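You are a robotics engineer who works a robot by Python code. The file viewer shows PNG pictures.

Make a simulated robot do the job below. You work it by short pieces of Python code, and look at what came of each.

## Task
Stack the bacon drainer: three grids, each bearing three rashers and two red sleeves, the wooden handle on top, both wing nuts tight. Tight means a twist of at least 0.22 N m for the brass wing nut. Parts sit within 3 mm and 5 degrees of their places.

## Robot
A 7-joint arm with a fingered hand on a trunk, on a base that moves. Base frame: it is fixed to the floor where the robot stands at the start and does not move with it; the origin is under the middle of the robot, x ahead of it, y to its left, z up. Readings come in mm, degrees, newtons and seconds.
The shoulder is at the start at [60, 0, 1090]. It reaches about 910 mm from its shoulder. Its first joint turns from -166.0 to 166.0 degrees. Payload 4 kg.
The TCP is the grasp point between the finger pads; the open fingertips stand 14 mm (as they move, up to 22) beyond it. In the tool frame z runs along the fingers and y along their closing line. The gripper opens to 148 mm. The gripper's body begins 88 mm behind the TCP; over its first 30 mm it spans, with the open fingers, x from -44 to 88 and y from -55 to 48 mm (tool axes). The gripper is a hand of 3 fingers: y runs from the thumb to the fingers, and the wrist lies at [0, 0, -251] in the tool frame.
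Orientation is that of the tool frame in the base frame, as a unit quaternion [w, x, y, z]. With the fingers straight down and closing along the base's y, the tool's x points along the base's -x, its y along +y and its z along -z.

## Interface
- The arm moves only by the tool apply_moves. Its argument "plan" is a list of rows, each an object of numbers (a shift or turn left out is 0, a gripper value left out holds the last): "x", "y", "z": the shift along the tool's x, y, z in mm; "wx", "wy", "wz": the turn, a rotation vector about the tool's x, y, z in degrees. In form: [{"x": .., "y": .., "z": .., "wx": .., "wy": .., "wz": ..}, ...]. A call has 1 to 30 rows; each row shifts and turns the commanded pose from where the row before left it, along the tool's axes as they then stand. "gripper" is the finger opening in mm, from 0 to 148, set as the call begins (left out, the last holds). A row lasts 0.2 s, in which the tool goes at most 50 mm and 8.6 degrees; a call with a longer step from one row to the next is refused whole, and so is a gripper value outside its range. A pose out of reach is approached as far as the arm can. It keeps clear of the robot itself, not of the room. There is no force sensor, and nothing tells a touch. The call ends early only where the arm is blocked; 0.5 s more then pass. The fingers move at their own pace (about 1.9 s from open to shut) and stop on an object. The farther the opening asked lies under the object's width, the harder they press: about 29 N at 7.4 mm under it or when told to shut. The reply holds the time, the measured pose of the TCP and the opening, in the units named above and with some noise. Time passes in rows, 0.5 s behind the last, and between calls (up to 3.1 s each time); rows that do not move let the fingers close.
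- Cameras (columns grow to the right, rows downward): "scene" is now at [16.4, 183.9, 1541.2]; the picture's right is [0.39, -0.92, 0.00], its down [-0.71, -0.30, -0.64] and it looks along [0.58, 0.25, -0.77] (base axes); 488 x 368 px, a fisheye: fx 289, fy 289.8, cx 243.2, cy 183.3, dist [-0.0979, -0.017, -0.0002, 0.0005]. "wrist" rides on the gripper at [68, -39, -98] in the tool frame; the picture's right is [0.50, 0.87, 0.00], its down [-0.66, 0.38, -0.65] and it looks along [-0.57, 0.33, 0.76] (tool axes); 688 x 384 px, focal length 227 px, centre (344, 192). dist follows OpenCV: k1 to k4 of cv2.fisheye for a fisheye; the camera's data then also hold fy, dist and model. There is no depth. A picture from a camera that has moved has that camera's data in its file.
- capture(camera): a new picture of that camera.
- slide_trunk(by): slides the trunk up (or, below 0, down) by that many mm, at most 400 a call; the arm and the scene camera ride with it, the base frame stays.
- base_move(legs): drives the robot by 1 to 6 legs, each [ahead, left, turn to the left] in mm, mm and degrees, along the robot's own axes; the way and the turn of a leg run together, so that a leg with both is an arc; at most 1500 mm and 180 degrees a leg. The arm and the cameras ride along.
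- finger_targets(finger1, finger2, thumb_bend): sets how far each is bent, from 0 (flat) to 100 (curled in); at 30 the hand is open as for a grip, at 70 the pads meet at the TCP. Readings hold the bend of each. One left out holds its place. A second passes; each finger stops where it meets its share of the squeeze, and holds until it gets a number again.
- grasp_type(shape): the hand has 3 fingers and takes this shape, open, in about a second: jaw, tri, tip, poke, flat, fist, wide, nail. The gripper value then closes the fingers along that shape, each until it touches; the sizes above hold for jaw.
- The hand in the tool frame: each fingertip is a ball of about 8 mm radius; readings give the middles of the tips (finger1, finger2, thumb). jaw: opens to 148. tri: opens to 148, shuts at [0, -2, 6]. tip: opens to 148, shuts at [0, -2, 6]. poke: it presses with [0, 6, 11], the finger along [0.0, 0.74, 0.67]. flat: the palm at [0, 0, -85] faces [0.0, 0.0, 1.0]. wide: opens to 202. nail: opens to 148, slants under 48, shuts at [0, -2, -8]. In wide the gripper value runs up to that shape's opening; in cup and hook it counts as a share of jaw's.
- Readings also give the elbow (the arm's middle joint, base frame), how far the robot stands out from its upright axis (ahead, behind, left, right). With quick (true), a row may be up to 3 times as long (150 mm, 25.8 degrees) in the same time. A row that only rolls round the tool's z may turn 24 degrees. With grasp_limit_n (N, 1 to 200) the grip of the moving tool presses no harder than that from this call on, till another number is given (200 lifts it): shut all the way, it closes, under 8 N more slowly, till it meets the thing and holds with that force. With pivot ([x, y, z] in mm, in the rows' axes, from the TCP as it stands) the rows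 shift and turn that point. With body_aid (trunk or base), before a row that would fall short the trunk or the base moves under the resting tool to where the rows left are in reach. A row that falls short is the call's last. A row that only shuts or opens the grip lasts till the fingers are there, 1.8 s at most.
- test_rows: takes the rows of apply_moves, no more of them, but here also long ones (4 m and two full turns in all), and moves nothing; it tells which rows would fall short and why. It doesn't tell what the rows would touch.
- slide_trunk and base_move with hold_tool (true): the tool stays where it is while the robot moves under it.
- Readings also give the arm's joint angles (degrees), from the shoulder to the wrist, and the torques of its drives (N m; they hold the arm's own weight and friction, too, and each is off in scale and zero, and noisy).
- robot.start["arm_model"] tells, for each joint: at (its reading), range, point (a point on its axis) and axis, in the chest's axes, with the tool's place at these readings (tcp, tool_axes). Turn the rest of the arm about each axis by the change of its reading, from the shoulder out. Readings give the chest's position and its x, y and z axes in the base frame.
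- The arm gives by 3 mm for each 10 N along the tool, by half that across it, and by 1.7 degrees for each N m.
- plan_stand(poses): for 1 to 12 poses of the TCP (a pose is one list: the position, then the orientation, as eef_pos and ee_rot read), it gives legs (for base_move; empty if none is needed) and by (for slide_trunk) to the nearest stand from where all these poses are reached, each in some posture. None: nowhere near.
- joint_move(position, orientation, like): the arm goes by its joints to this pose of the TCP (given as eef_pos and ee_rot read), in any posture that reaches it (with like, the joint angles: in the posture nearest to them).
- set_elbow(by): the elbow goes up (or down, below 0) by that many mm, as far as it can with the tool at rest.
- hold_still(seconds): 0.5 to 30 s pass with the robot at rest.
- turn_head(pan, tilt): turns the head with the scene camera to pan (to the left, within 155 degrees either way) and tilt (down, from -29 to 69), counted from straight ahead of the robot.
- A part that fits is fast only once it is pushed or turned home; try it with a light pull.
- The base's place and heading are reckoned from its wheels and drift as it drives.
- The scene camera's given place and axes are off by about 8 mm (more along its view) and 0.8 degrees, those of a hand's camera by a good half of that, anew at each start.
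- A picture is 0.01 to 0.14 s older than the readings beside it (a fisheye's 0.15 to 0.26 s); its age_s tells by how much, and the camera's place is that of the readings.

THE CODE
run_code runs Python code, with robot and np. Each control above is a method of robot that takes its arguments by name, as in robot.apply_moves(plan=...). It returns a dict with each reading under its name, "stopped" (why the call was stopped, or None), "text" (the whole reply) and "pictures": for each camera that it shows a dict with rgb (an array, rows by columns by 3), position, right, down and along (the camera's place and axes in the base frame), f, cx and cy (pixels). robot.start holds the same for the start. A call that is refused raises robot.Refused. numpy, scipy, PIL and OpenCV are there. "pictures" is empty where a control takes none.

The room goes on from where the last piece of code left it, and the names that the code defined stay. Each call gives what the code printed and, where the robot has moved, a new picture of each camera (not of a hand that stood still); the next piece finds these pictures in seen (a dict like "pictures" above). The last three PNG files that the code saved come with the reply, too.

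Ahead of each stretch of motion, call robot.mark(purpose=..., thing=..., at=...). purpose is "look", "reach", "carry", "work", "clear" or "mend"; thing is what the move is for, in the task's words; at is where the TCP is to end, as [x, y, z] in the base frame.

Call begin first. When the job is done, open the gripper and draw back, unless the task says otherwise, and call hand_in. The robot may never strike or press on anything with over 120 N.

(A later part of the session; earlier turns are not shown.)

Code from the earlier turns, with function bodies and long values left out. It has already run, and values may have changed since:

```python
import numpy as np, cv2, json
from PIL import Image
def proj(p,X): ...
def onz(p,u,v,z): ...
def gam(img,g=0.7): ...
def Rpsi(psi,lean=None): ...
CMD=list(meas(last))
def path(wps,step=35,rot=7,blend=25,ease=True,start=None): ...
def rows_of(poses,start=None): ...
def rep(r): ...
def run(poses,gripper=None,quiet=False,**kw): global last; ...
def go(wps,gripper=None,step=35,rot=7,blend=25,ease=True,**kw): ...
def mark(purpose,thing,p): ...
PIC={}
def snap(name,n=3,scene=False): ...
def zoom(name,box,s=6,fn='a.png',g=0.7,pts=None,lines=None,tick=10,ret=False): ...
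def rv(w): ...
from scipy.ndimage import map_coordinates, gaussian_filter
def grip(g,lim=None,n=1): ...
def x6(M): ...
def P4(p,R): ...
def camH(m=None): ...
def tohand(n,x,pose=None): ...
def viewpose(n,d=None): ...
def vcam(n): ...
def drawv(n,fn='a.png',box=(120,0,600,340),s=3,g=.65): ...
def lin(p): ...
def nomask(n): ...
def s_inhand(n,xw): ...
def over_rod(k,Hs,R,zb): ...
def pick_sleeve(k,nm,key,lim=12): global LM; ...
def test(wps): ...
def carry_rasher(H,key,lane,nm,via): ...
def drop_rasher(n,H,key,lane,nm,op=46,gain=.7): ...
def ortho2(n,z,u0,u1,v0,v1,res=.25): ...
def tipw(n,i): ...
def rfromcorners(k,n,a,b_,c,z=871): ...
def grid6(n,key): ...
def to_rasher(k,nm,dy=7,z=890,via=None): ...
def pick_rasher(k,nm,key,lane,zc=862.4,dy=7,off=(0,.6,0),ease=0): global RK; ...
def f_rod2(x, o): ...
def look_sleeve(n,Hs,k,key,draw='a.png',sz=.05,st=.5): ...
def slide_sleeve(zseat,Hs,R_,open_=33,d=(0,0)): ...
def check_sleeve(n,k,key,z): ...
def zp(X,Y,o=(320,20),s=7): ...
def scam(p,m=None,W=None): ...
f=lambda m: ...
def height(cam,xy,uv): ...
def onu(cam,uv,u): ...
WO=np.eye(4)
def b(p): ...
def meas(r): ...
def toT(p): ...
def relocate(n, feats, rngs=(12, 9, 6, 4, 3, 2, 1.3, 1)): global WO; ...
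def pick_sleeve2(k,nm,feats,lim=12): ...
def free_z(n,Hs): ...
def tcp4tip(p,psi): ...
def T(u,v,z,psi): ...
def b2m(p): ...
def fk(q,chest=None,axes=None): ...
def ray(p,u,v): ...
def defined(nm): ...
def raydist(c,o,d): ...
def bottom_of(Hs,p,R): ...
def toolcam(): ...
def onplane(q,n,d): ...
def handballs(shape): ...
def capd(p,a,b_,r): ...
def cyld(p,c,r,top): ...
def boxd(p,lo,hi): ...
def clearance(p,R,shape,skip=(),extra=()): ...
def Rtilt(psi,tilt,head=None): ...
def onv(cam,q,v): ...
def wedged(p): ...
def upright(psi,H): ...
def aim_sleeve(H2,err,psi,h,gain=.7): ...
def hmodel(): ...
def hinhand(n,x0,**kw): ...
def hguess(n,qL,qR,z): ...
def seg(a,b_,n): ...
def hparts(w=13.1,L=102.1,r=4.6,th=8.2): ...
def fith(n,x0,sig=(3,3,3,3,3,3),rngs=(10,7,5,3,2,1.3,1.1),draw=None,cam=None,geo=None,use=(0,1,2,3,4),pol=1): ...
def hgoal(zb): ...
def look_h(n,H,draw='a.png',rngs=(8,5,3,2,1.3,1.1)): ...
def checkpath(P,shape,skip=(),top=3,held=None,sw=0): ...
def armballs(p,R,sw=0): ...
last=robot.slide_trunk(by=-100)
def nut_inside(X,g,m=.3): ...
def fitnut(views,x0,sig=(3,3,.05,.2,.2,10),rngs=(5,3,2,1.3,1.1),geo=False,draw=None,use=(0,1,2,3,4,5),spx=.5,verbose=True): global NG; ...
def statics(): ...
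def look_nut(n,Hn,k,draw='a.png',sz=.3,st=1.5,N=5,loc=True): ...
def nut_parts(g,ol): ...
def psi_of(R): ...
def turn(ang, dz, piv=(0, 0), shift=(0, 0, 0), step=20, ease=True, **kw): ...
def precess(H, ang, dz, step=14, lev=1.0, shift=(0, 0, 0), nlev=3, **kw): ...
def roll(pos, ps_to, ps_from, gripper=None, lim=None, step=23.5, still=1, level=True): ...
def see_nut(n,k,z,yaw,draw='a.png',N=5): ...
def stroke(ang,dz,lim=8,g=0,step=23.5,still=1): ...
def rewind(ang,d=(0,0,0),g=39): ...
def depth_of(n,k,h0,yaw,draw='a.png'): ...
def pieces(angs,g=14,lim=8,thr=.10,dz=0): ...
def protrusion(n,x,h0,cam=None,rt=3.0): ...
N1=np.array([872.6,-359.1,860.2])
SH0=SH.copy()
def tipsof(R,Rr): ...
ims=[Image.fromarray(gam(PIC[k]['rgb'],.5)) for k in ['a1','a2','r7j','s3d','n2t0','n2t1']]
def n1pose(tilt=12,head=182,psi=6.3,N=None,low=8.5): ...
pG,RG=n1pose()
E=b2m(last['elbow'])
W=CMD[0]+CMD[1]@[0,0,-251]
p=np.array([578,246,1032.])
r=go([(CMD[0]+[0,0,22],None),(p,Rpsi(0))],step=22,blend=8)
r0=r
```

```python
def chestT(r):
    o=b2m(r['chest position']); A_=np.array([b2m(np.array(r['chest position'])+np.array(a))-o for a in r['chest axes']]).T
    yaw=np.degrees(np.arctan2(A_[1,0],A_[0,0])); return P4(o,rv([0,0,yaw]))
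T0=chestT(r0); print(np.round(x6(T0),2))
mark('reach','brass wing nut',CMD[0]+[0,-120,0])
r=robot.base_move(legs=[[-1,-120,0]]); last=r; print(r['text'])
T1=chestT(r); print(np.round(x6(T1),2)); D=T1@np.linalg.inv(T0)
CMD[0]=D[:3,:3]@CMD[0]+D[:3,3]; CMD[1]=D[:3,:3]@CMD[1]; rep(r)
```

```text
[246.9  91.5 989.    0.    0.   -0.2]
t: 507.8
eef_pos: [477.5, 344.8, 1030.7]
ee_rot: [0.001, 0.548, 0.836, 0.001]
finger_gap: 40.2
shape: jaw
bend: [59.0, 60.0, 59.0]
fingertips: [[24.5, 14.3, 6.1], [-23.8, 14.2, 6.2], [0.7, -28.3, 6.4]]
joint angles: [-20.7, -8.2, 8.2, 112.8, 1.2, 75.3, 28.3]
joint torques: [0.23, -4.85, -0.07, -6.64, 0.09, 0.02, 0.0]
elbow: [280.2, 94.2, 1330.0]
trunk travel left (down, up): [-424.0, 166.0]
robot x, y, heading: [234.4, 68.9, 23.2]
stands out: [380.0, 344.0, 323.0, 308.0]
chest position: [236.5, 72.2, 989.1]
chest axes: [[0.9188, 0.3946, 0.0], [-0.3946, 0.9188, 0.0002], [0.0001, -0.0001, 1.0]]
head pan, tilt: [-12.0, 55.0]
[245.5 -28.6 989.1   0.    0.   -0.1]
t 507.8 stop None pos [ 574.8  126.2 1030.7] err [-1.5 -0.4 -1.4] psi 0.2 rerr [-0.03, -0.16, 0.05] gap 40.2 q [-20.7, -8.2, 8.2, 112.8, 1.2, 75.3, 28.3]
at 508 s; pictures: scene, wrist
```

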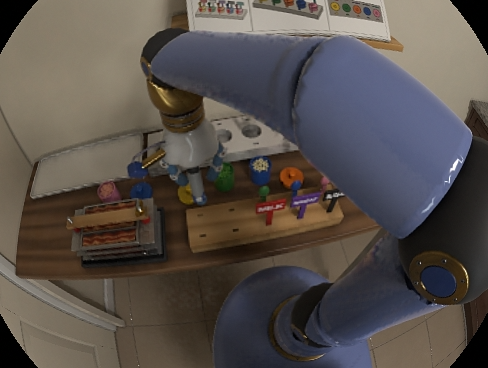

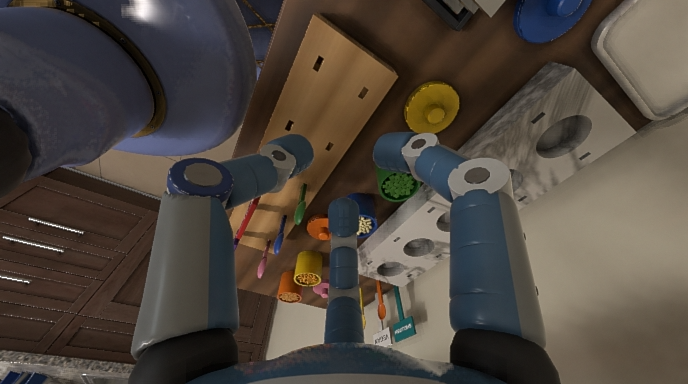

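```python
snap('m0',5,scene=True); WO_old=WO.copy()
relocate('m0',['blue','yel','wood','marble','mh0','mh1','mh2','mh3'],rngs=(8,6,4,3,2,1.3,1))
drawv('m0','a.png'); rep(last); print(CMD[0])
T1=chestT(last); SH=T1[:3,3]+T1[:3,:3]@[58.5,0,1]; print(SH)
```

```text
m0 [-0.94, -1.16, -0.53, -0.02, 0.07, -0.04] sd [0.22, 0.17, 0.37] vs cmd [-2.  -1.6 -1.3] [-0.03, 0.02, -0.0] n 365
WO [-1.3 -1.9  0.   0.   0.  -0.2]
t 507.8 stop None pos [ 573.8  125.1 1030.7] err [-1.5 -0.4 -1.4] psi 0.1 rerr [-0.03, -0.16, 0.05] gap 40.2 q [-20.7, -8.2, 8.2, 112.8, 1.2, 75.3, 28.3]
[ 575.4  125.4 1032.1]
[302.9 -29.7 990.1]
at 508 s; pictures: a.png
```

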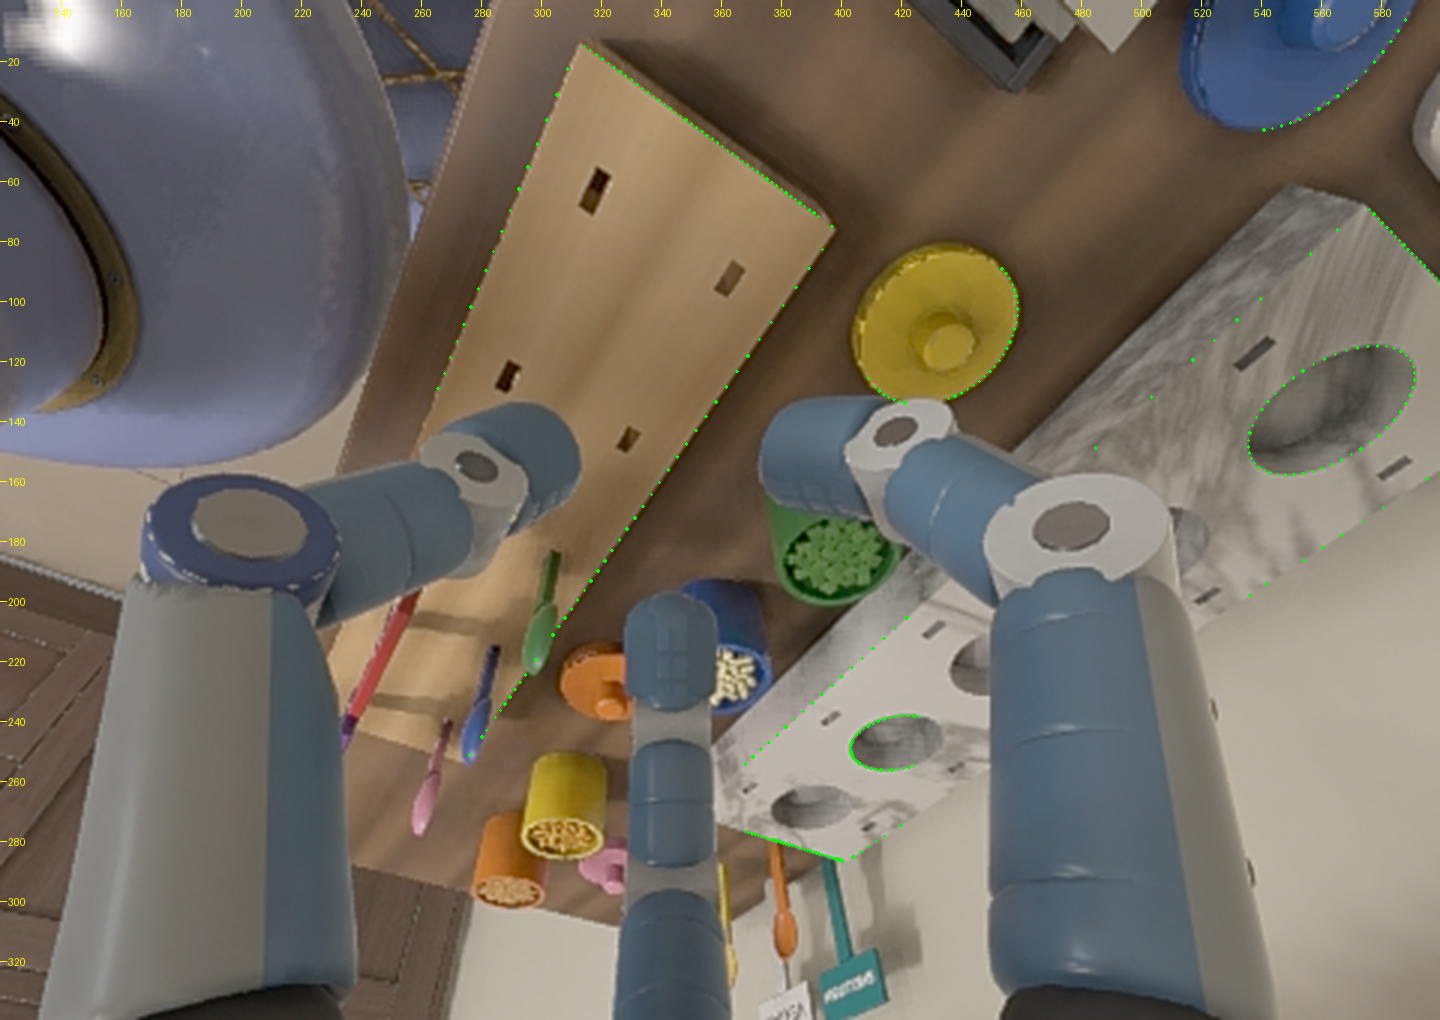

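```python
W2=np.array([685,-362,992.]); R2=Rtilt(6.3,20,182)
P=path([((590,-200,1032),Rtilt(4,12,182)),(W2,R2)],step=46,rot=7,blend=70)
checkpath(P,'jaw36',('n1','n2'),2,sw=-10)
print(robot.test_rows(plan=rows_of(P))['text'][:400])
```

```text
[ 576  102 1032] 419 [(73.9, 'woodsigns', 'f20'), (94.7, 'shelf', 'body-125')]
[ 578   59 1032] 404 [(43.1, 'woodsigns', 'th0'), (96.1, 'shelf', 'body-125')]
[ 580   16 1032] 393 [(26.0, 'woodsigns', 'th0'), (97.7, 'shelf', 'body-125')]
[ 582  -28 1032] 387 [(26.1, 'woodsigns', 'th0'), (99.2, 'shelf', 'body-125')]
[ 584  -71 1032] 385 [(26.4, 'woodsigns', 'th0'), (100.8, 'shelf', 'body-125')]
[ 586 -114 1032] 388 [(26.8, 'woodsigns', 'th0'), (102.3, 'shelf', 'body-125')]
[ 589 -156 1031] 396 [(27.6, 'woodsigns', 'th0'), (103.0, 'shelf', 'body-125')]
[ 598 -197 1028] 410 [(43.5, 'woodsigns', 'th0'), (99.2, 'shelf', 'body-125')]
[ 612 -236 1023] 426 [(74.3, 'woodsigns', 'f10'), (91.8, 'shelf', 'body-125')]
[ 633 -273 1014] 446 [(81.5, 'shelf', 'body-125'), (91.5, 'ocup', 'th0')]
[ 654 -309 1005] 469 [(72.9, 'shelf', 'body-125'), (76.1, 'ocup', 'th0')]
[ 676 -346  996] 495 [(64.1, 'shelf', 'body-185'), (72.1, 'ocup', 'th0')]
[ 685 -362  992] 506 [(59.2, 'shelf', 'body-185'), (74.4, 'ocup', 'f10')]
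every row is in reach
fingertips at the last pose, as now bent (base frame): [[774.0, -30.0, 988.0], [797.0, -72.0, 989.0], [751.0, -71.0, 974.0]]
at 508 s; pictures: scene, wrist
```

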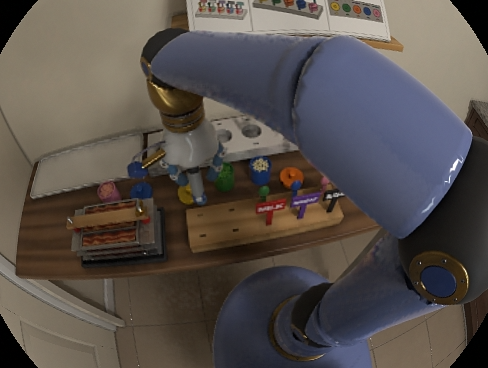

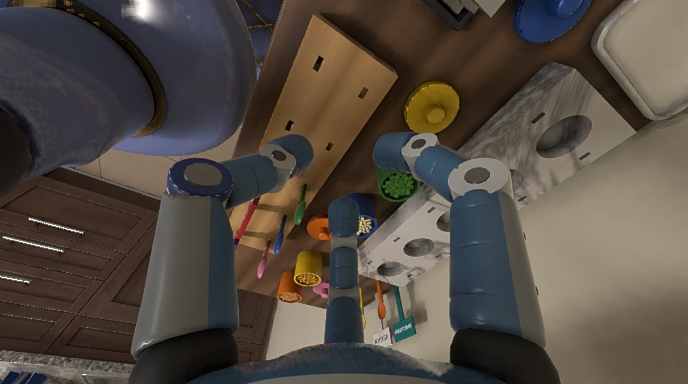

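```python
ps_=scam(PIC['m0s']); o,d=ray(ps_,283,266); print(o,[np.round(o+d*(z-o[2])/d[2]).tolist() for z in (950,860,800,700)])
cw=vcam('m0')
for q in ((256,60),(256,80),(250,105),(240,125)):
    o,d=ray(cw,*q); print(o,[np.round(o+d*(z-o[2])/d[2]).tolist() for z in (950,860,800,700)])
```

```text
[ 271.5  104.2 1436.2] [[420.0, 7.0, 950.0], [448.0, -12.0, 860.0], [466.0, -24.0, 800.0], [497.0, -44.0, 700.0]]
[ 535.2  193.2 1131.8] [[500.0, 133.0, 950.0], [482.0, 104.0, 860.0], [470.0, 84.0, 800.0], [451.0, 51.0, 700.0]]
[ 535.2  193.2 1131.8] [[503.0, 120.0, 950.0], [487.0, 84.0, 860.0], [477.0, 60.0, 800.0], [459.0, 20.0, 700.0]]
[ 535.2  193.2 1131.8] [[504.0, 100.0, 950.0], [489.0, 53.0, 860.0], [479.0, 23.0, 800.0], [462.0, -29.0, 700.0]]
[ 535.2  193.2 1131.8] [[501.0, 79.0, 950.0], [485.0, 22.0, 860.0], [474.0, -16.0, 800.0], [455.0, -79.0, 700.0]]
at 508 s; pictures: none, as the robot has not moved
```

```python
mark('reach','brass wing nut',W2+[0,0,-50])
r=run(P,gripper=36); r0=r
r=robot.slide_trunk(by=-50); last=r; print(r['text'])
CMD[0]=CMD[0]+[0,0,-50]; rep(r); SH=SH+[0,0,-50]
E=b2m(r['elbow']); print(E,[(sw,np.round(armballs(CMD[0],CMD[1],sw)[-1][1])) for sw in (-30,-20,-10,0,10)])
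snap('n1a',5,scene=True)
```

```text
t 510.8 stop None pos [ 681.8 -361.6  990.2] err [-3.2  0.4 -1.8] psi 6.5 rerr [-0.05, 0.12, -0.06] gap 36.0 q [12.7, 21.6, -46.6, 93.7, 36.3, 64.4, -76.3]
t: 512.0
eef_pos: [770.9, -59.1, 939.5]
ee_rot: [0.1, 0.495, 0.851, 0.143]
finger_gap: 36.0
shape: jaw
bend: [60.0, 61.0, 60.0]
fingertips: [[23.2, 13.1, 5.6], [-21.8, 12.5, 4.5], [-0.2, -25.9, 5.6]]
joint angles: [11.7, 21.9, -48.1, 93.7, 37.1, 64.5, -76.8]
joint torques: [0.65, -10.23, -2.04, -6.18, 0.42, -0.15, 0.0]
elbow: [440.6, 99.5, 1242.7]
trunk travel left (down, up): [-374.0, 216.0]
robot x, y, heading: [234.2, 69.3, 23.2]
stands out: [474.0, 344.0, 324.0, 392.0]
chest position: [235.9, 73.0, 938.2]
chest axes: [[0.9188, 0.3947, -0.0001], [-0.3947, 0.9188, 0.0], [0.0001, 0.0, 1.0]]
head pan, tilt: [-12.0, 55.0]
t 512.0 stop None pos [ 682.8 -362.1  939.5] err [-2.2 -0.1 -2.5] psi 6.6 rerr [-0.16, -0.11, -0.08] gap 36.0 q [11.7, 21.9, -48.1, 93.7, 37.1, 64.5, -76.8]
[ 442.6  -85.5 1242.7] [(-30, array([ 479.,  -67., 1227.])), (-20, array([ 449.,  -84., 1241.])), (-10, array([ 418., -104., 1250.])), (0, array([ 389., -128., 1253.])), (10, array([ 363., -153., 1250.]))]
at 512 s; pictures: scene, wrist
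```

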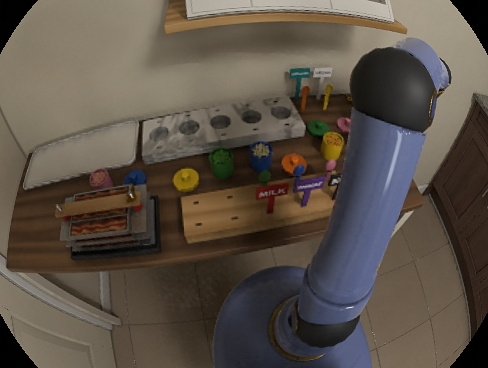

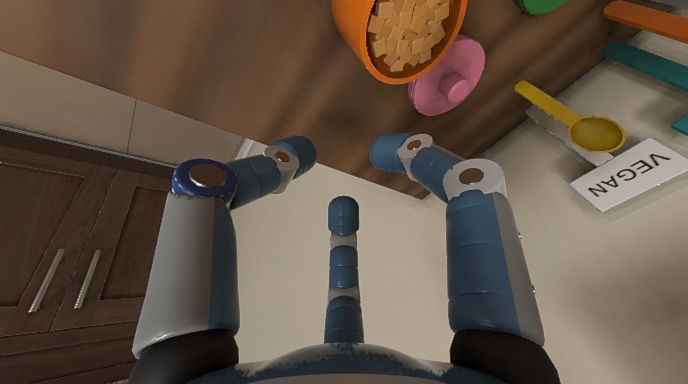

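```python
_ab=armballs
def armballs2(p,R,sw=0):
    L=_ab(p,R,sw); E=L[-1][1]
    return L+[('upper',SH+(E-SH)*t,58) for t in np.linspace(.3,1,10)]
armballs=armballs2
W3=np.array([850,-360,896.]); R3=Rtilt(6.3,20,182)
P=path([((745,-361,912),R3),(W3,R3)],step=32,rot=7,blend=30)
for sw in (-20,-40):
    checkpath(P+[(pG+[-4,0,12],Rtilt(6.3,17,182)),n1pose(13)],'jaw36',('n2','n1','table'),3,sw=sw)
print(robot.test_rows(plan=rows_of(P+[(pG+[-4,0,12],Rtilt(6.3,17,182)),n1pose(12)]))['text'][:400])
```

```text
[ 699 -362  935] 511 [(30.2, 'ocup', 'f10'), (63.8, 'plid', 'f10'), (65.5, 'shelf', 'body-251')]
[ 725 -361  922] 522 [(38.8, 'ocup', 'f10'), (44.8, 'plid', 'f10'), (46.9, 'shelf', 'body-251')]
[ 752 -361  912] 535 [(32.6, 'shelf', 'body-251'), (33.1, 'plid', 'f10'), (43.0, 'ocup', 'th1')]
[ 780 -361  907] 552 [(24.1, 'shelf', 'body-251'), (31.9, 'plid', 'f10'), (48.0, 'ocup', 'th1')]
[ 809 -360  902] 571 [(17.0, 'shelf', 'fore'), (36.0, 'yspoon', 'f11'), (38.8, 'plid', 'th0')]
[ 837 -360  898] 591 [(13.4, 'shelf', 'fore'), (32.0, 'yspoon', 'f11'), (39.5, 'signs', 'f11')]
[ 850 -360  896] 600 [(12.9, 'shelf', 'fore'), (29.2, 'signs', 'f11'), (33.6, 'yspoon', 'f11')]
[ 867 -359  889] 622 [(15.7, 'shelf', 'fore'), (17.5, 'signs', 'f11'), (18.9, 'wall', 'f21')]
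[ 871 -359  878] 636 [(11.4, 'wall', 'f21'), (20.8, 'signs', 'f12'), (21.6, 'yspoon', 'cam')]
[ 699 -362  935] 511 [(30.2, 'ocup', 'f10'), (63.8, 'plid', 'f10'), (65.5, 'shelf', 'body-251')]
[ 725 -361  922] 522 [(38.8, 'ocup', 'f10'), (44.8, 'plid', 'f10'), (46.9, 'shelf', 'body-251')]
[ 752 -361  912] 535 [(32.6, 'shelf', 'body-251'), (33.1, 'plid', 'f10'), (43.0, 'ocup', 'th1')]
[ 780 -361  907] 552 [(24.1, 'shelf', 'body-251'), (31.9, 'plid', 'f10'), (48.0, 'ocup', 'th1')]
[ 809 -360  902] 571 [(18.9, 'shelf', 'fore'), (36.0, 'yspoon', 'f11'), (38.8, 'plid', 'th0')]
[ 837 -360  898] 591 [(17.4, 'shelf', 'fore'), (32.0, 'yspoon', 'f11'), (39.5, 'signs', 'f11')]
[ 850 -360  896] 600 [(18.1, 'shelf', 'fore'), (29.2, 'signs', 'f11'), (33.6, 'yspoon', 'f11')]
[ 867 -359  889] 622 [(17.5, 'signs', 'f11'), (18.9, 'wall', 'f21'), (23.4, 'shelf', 'fore')]
[ 871 -359  878] 636 [(11.3, 'woodsigns', 'upper'), (11.4, 'wall', 'f21'), (20.8, 'signs', 'f12')]
every row is in reach
fingertips at the last pose, as now bent (base frame): [[942.0, 45.0, 871.0], [964.0, 5.0, 873.0], [921.0, 6.0, 863.0]]
at 512 s; pictures: scene, wrist
```

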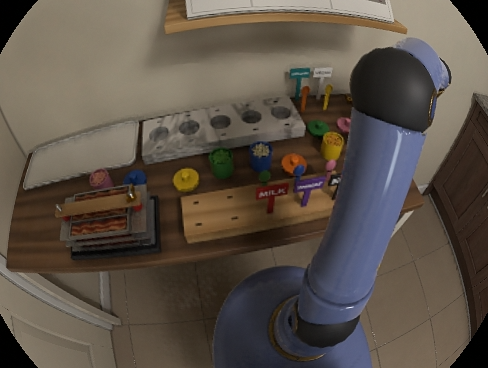

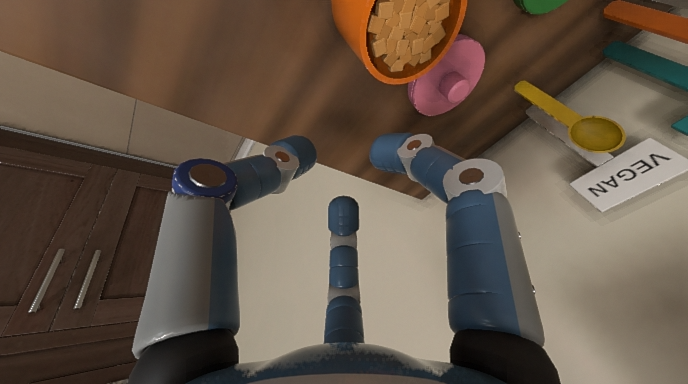

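```python
W3=np.array([855,-360,895.]); R3=Rtilt(6.3,22,182)
P=path([((750,-361,906),Rtilt(6.3,24,182)),((820,-360,896),Rtilt(6.3,24,182)),(W3,R3)],step=32,rot=7,blend=30)
checkpath(P,'jaw36',('n2','n1'),3,sw=-20)
mark('reach','brass wing nut',W3)
r=run(P); print(r['joint torques'])
E=b2m(r['elbow']); print(E,[(sw,np.round(armballs2(CMD[0],CMD[1],sw)[13][1])) for sw in (-40,-30,-20,-10)])
snap('n1b',5,scene=True)
```

```text
[ 699 -362  934] 508 [(29.9, 'ocup', 'f10'), (51.5, 'table', 'th0'), (63.3, 'plid', 'f10')]
[ 726 -361  920] 513 [(36.2, 'table', 'th0'), (37.8, 'ocup', 'f10'), (42.8, 'plid', 'f10')]
[ 753 -361  908] 521 [(24.0, 'table', 'th0'), (29.8, 'plid', 'f10'), (40.8, 'ocup', 'th1')]
[ 782 -361  901] 538 [(17.6, 'table', 'th0'), (29.0, 'plid', 'f10'), (40.2, 'shelf', 'body-251')]
[ 812 -360  898] 558 [(13.8, 'table', 'th0'), (29.9, 'shelf', 'fore'), (36.1, 'yspoon', 'f11')]
[ 842 -360  895] 584 [(12.0, 'table', 'th0'), (19.5, 'shelf', 'fore'), (32.0, 'yspoon', 'f11')]
[ 855 -360  895] 596 [(11.9, 'table', 'th0'), (15.9, 'shelf', 'fore'), (26.8, 'signs', 'f11')]
t 513.9 stop None pos [ 854.  -359.9  892. ] err [-1.   0.1 -3. ] psi 6.6 rerr [0.28, -0.02, 0.09] gap 36.0 q [15.3, 45.2, -40.1, 65.0, 47.2, 66.9, -64.1]
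[0.26, -17.39, -3.15, -5.94, 0.44, -0.21, -0.02]
[ 546.3 -117.5 1154.5] [(-40, array([ 565., -104., 1142.])), (-30, array([ 549., -118., 1156.])), (-20, array([ 532., -135., 1166.])), (-10, array([ 516., -154., 1173.]))]
at 514 s; pictures: scene, wrist
```

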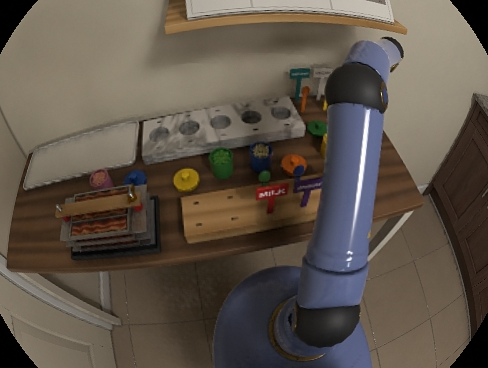

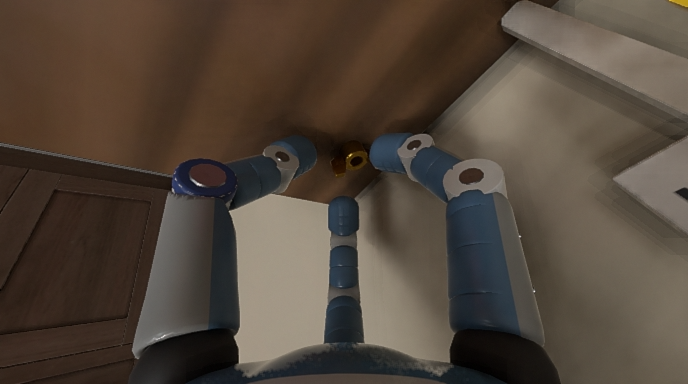

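```python
cam=vcam('n1b'); print(viewpose('n1b')[0])
x=fitnut([(nomask('n1b'),cam)],[*N1,0,0,36.3],sig=(3,3,.05,.2,.2,10),use=(0,1,2,3,5),draw='a.png')
print('table back edge',[np.round(onz(cam,*q,860.2),1).tolist() for q in ((358,194),(440,115),(490,66))])
zoom('n1b',(300,120,420,220),10,fn='b.png',g=.55)
```

```text
[ 854.3 -360.   892.8]
nut [873.61, -357.93, 860.2, -0.09, -0.04, 23.73] 0:24/0.23 1:22/0.37 2:8/0.25 3:12/0.15 5:4/0.33
table back edge [[915.8, -396.8, 860.2], [918.3, -306.3, 860.2], [918.7, -268.0, 860.2]]
at 514 s; pictures: a.png, b.png
```

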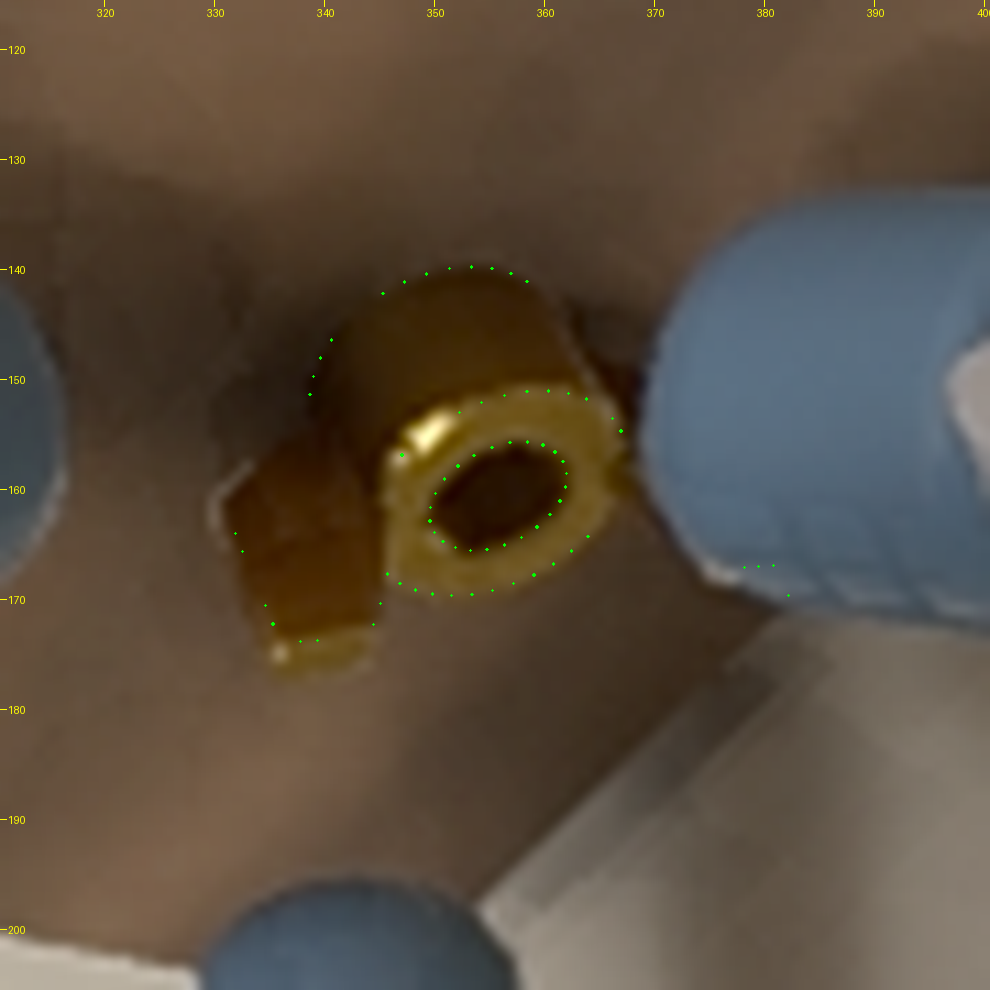

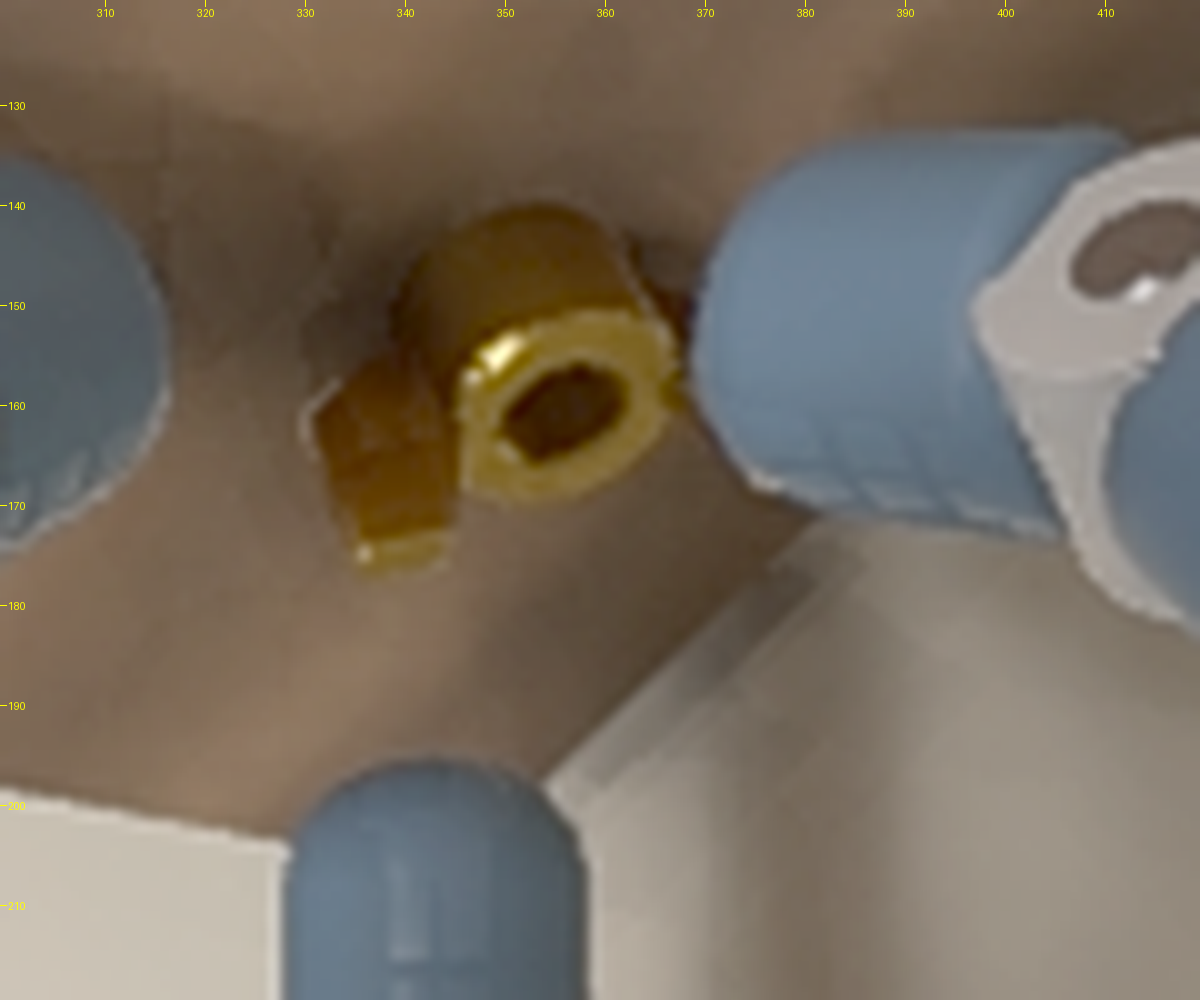

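```python
w=onz(cam,340,175,860.2+20.4); print(w-x[:3],np.degrees(np.arctan2(*(x[:3]-w)[1::-1])))
N1=np.r_[x[:2],860.2]
for t in (11,12,13):
    pG,RG=n1pose(t); print(t,pG,[np.round(pG+RG@np.array(q)-N1,1).tolist() for q in last['fingertips']])
    for sw in (-30,-38): checkpath([(pG,RG)],'jaw36',('n2','n1','table'),4,sw=sw)
```

```text
[-11.3  -8.3  20.4] 36.483605255944134
11 [ 872.6 -358.   877. ] [[10.3, 24.5, 13.5], [14.4, -20.3, 15.1], [-25.2, -3.0, 6.4]]
[ 873 -358  877] 644 [(8.5, 'wall', 'f21'), (12.6, 'woodsigns', 'upper'), (16.4, 'shelf', 'body-251'), (18.0, 'yspoon', 'cam')]
[ 873 -358  877] 644 [(6.6, 'woodsigns', 'upper'), (8.5, 'wall', 'f21'), (16.4, 'shelf', 'body-251'), (18.0, 'yspoon', 'cam')]
12 [ 872.5 -358.   877.3] [[10.2, 24.5, 14.0], [14.3, -20.3, 15.6], [-25.1, -3.0, 6.2]]
[ 872 -358  877] 640 [(9.5, 'wall', 'f21'), (16.3, 'woodsigns', 'upper'), (18.8, 'shelf', 'body-251'), (19.0, 'yspoon', 'cam')]
[ 872 -358  877] 640 [(9.5, 'wall', 'f21'), (9.9, 'woodsigns', 'upper'), (18.8, 'shelf', 'body-251'), (19.0, 'yspoon', 'cam')]
13 [ 872.4 -358.   877.5] [[10.2, 24.5, 14.4], [14.2, -20.3, 16.1], [-25.0, -3.0, 6.1]]
[ 872 -358  878] 636 [(10.4, 'wall', 'f21'), (19.6, 'signs', 'f12'), (19.8, 'woodsigns', 'upper'), (20.1, 'yspoon', 'cam')]
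[ 872 -358  878] 636 [(10.4, 'wall', 'f21'), (12.9, 'woodsigns', 'upper'), (19.6, 'signs', 'f12'), (20.1, 'yspoon', 'cam')]
at 514 s; pictures: none, as the robot has not moved
```

```python
pG,RG=n1pose(13); goal=pG+[0.9,0,2.7+1.9]
mark('reach','brass wing nut',goal)
r=go([(goal+[-4,0,9],Rtilt(6.3,16.5,182)),(goal,RG)],gripper=33,step=11,rot=3.5,blend=5); print(r['joint torques'],r['fingertips'])
E=b2m(r['elbow']); print(E,[(sw,np.round(armballs2(CMD[0],CMD[1],sw)[13][1])) for sw in (-40,-30,-20)])
snap('n1c',5); cam=vcam('n1c'); pv=viewpose('n1c'); print(pv[0])
x=fitnut([(nomask('n1c'),cam)],[*N1,0,0,36.4],sig=(3,3,.05,.2,.2,3),rngs=(3,2,1.3,1.1),use=(0,1,2,3,5),draw='a.png')
print([np.round(pv[0]+pv[1]@np.array(q)-x[:3],1).tolist() for q in r['fingertips']])
```

```text
t 515.7 stop None pos [ 870.7 -357.5  880.9] err [-2.6  0.5 -1.2] psi 6.3 rerr [-0.21, -0.27, -0.17] gap 32.2 q [17.3, 54.9, -41.3, 46.5, 42.6, 78.3, -53.6]
[0.64, -17.48, -3.04, -5.49, 0.1, -0.07, 0.04] [[21.4, 12.1, 4.8], [-20.8, 12.0, 4.2], [-0.3, -23.7, 6.1]]
[ 574.  -139.9 1112.6] [(-40, array([ 580., -138., 1103.])), (-30, array([ 571., -147., 1111.])), (-20, array([ 561., -159., 1118.]))]
[ 871.3 -358.1  880.7]
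nut [873.38, -358.53, 860.21, 0.06, 0.03, 36.59] 0:24/0.21 1:25/0.24 2:20/0.31 3:13/0.37 5:8/0.15
[[8.4, 23.0, 18.1], [12.6, -18.9, 19.5], [-23.7, -2.4, 9.2]]
at 516 s; pictures: scene, wrist, a.png
```

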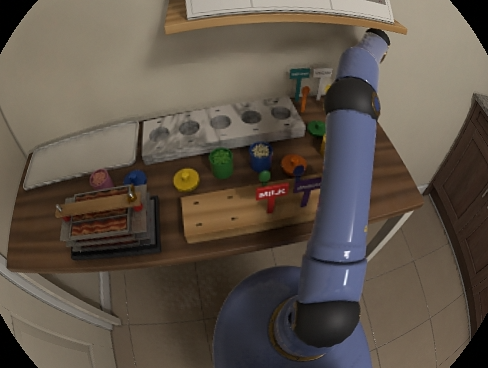

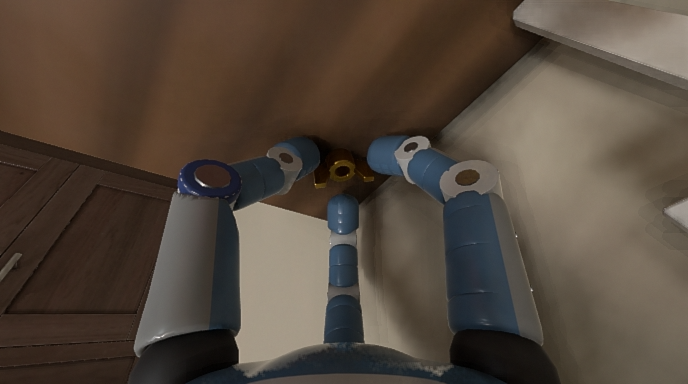

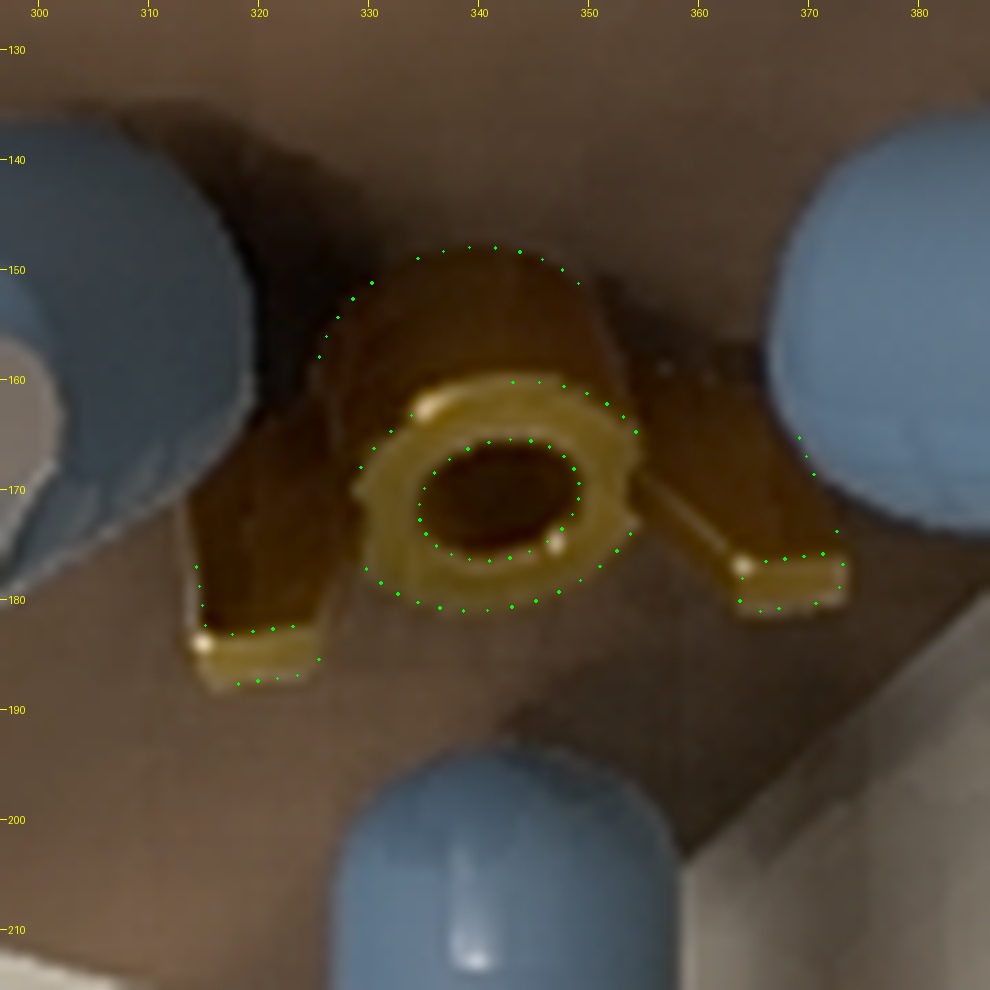

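```python
goal=CMD[0]+[0.9,-0.5,-3.9]; mark('reach','brass wing nut',goal)
r=run([(CMD[0]+(goal-CMD[0])*.4,CMD[1]),(goal,CMD[1])],gripper=27,grasp_limit_n=8); print(r['joint torques'],r['fingertips'])
r=grip(0,8,4); print(r['joint torques'])
snap('n1d',5); cam=vcam('n1d'); pv=viewpose('n1d'); print(pv[0])
x=fitnut([(nomask('n1d'),cam)],[*N1,0,0,36.4],sig=(3,3,.1,3,3,3),rngs=(3,2,1.3,1.1),use=(0,1,2,3,5),draw='a.png')
print([np.round(pv[0]+pv[1]@np.array(q)-x[:3],1).tolist() for q in r['fingertips']]); Hn=tohand('n1d',x); print(np.round(Hn,2))
```

```text
t 516.5 stop None pos [ 871.4 -359.   874.8] err [-2.7 -0.5 -3.4] psi 6.3 rerr [-0.21, -0.27, -0.17] gap 25.7 q [17.5, 55.3, -41.1, 46.5, 42.7, 77.8, -53.7]
[0.33, -17.54, -2.86, -4.84, 0.13, -0.23, -0.02] [[12.5, 6.4, 2.2], [-13.2, 6.9, 2.5], [0.2, -14.5, 2.3]]
t 517.4 stop None pos [ 871.4 -359.   875.3] err [-2.7 -0.5 -2.9] psi 6.3 rerr [-0.21, -0.27, -0.17] gap 22.3 q [17.4, 55.2, -41.1, 46.6, 42.7, 77.8, -53.8]
tips [[12.5, 6.4, 2.2], [-13.1, 6.5, 3.3], [-0.3, -13.1, 4.4]] [68.0, 67.0, 65.0]
[0.39, -16.93, -2.77, -4.65, 0.07, -0.13, 0.02]
[ 872.5 -359.1  876.6]
nut [873.04, -359.36, 860.21, -3.82, 1.28, 37.83] 0:11/0.59 1:8/0.40 2:11/0.23 3:1/0.23 5:3/0.17
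[[4.8, 13.3, 15.4], [7.9, -12.1, 14.9], [-12.2, -1.5, 9.1]]
[ -3.4  -0.  -16.2   1.   14.   31.9]
at 517 s; pictures: scene, wrist, a.png
```

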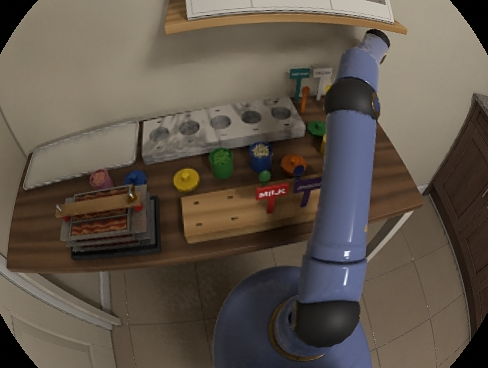

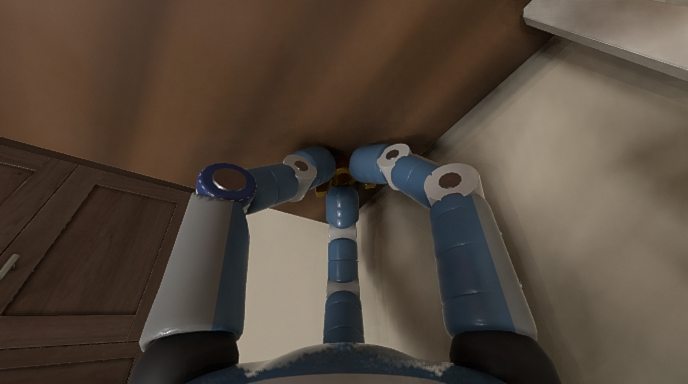

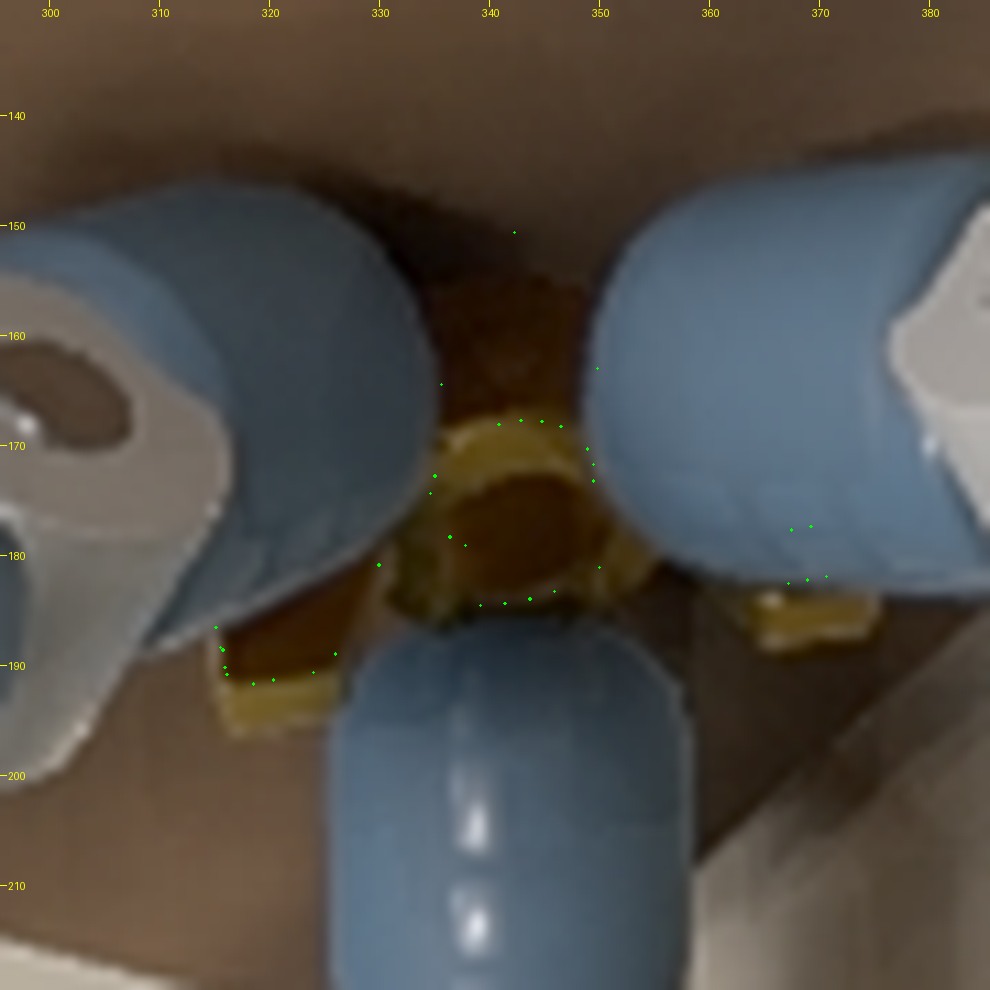

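```python
def bluemask(n,grow=2):
    p=dict(nomask(n)); im=gaussian_filter(PIC[n]['rgb'].astype(float),(.6,.6,0)); m=(im[...,2]>im[...,0]*.93)&(im[...,2]>18)
    m=cv2.dilate(m.astype(np.uint8),np.ones((2*grow+1,)*2,np.uint8))>0
    def fm(cam,X):
        q=np.round(proj(cam,X)).astype(int); return m[np.clip(q[:,1],0,383),np.clip(q[:,0],0,687)]
    p['fingers']=fm; return p
w=onz(cam,343.5,178.5,860.2+11.46); print(w)
x=fitnut([(bluemask('n1d',1),cam)],[*w[:2],860.2,0,0,36.4],sig=(3,3,.1,2,2,3),rngs=(2.5,2,1.3,1.1),use=(0,1,2,3,5),draw='a.png')
print([np.round(pv[0]+pv[1]@np.array(q)-x[:3],1).tolist() for q in r['fingertips']]); Hn=tohand('n1d',x); print(np.round(Hn,2))
```

```text
[ 876.1 -361.3  871.7]
nut [875.17, -360.77, 860.21, 2.46, 0.11, 38.63] 0:14/0.17 1:7/0.44 2:16/0.22 3:5/0.21 5:2/0.34
[[2.7, 14.8, 15.4], [5.7, -10.7, 14.9], [-14.3, -0.1, 9.1]]
[ -1.5  -1.6 -16.7   7.3  12.4  32. ]
at 517 s; pictures: a.png
```

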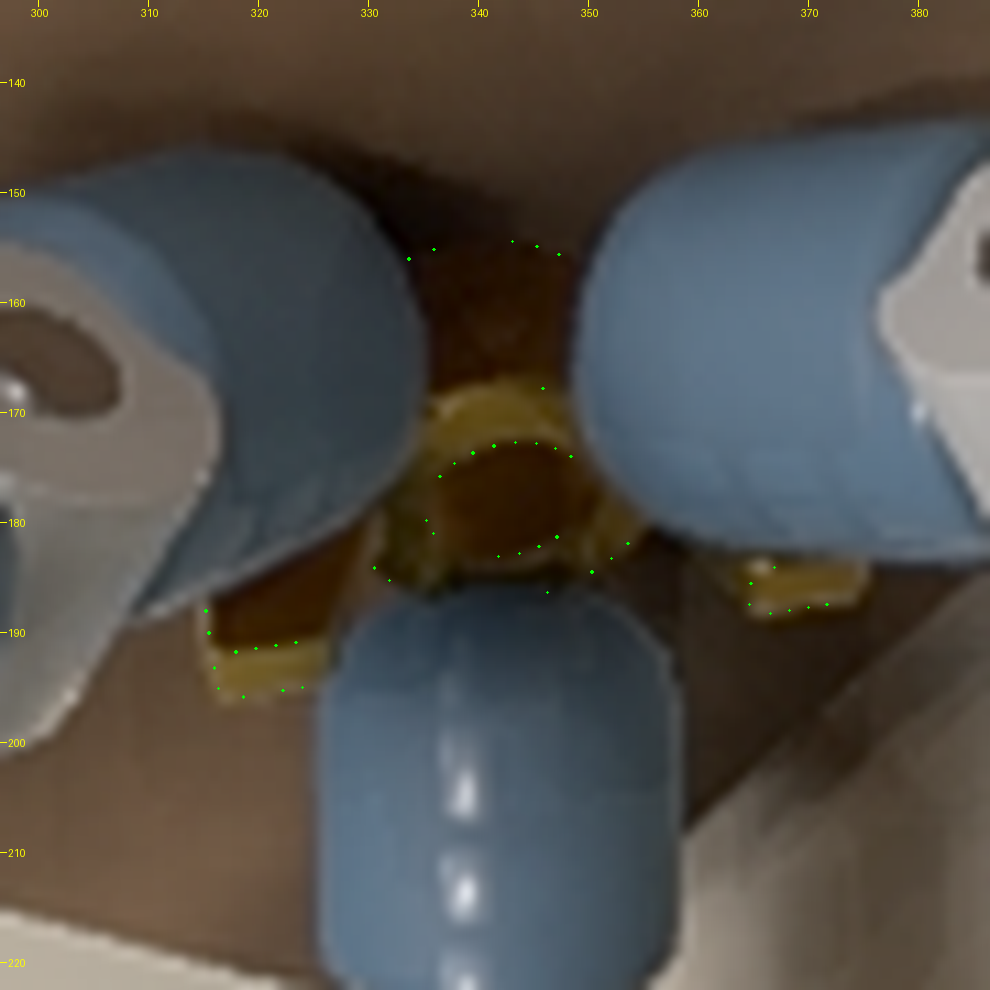

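```python
Hn0=Hn.copy(); mark('carry','brass wing nut',CMD[0]+[-14,0,7])
r=run([(CMD[0]+[-1,0,3],CMD[1]),(CMD[0]+[-14,0,7],Rtilt(6.3,15,182))]); print(r['fingertips'],r['bend'])
snap('n1e',5)
Hn=fitnut([(bluemask('n1e',1),camH())],Hn0,sig=(3,3,1,5,5,3),rngs=(3,2,1.3,1.1),use=(0,1,2,3,5),draw='a.png')
```

```text
t 518.3 stop None pos [ 859.8 -359.1  881.5] err [-0.3 -0.7 -3.7] psi 6.5 rerr [-0.05, 0.04, -0.01] gap 18.9 q [16.0, 51.0, -41.0, 54.5, 42.8, 74.2, -57.2]
[[10.3, 6.1, 3.1], [-13.0, 6.4, 4.2], [0.1, -12.8, 4.2]] [69.0, 68.0, 65.0]
nut [-1.49, -0.15, -16.68, 18.45, 9.44, 29.02] 0:7/0.25 1:2/0.49 2:17/0.10 3:7/0.12
at 518 s; pictures: scene, wrist, a.png
```

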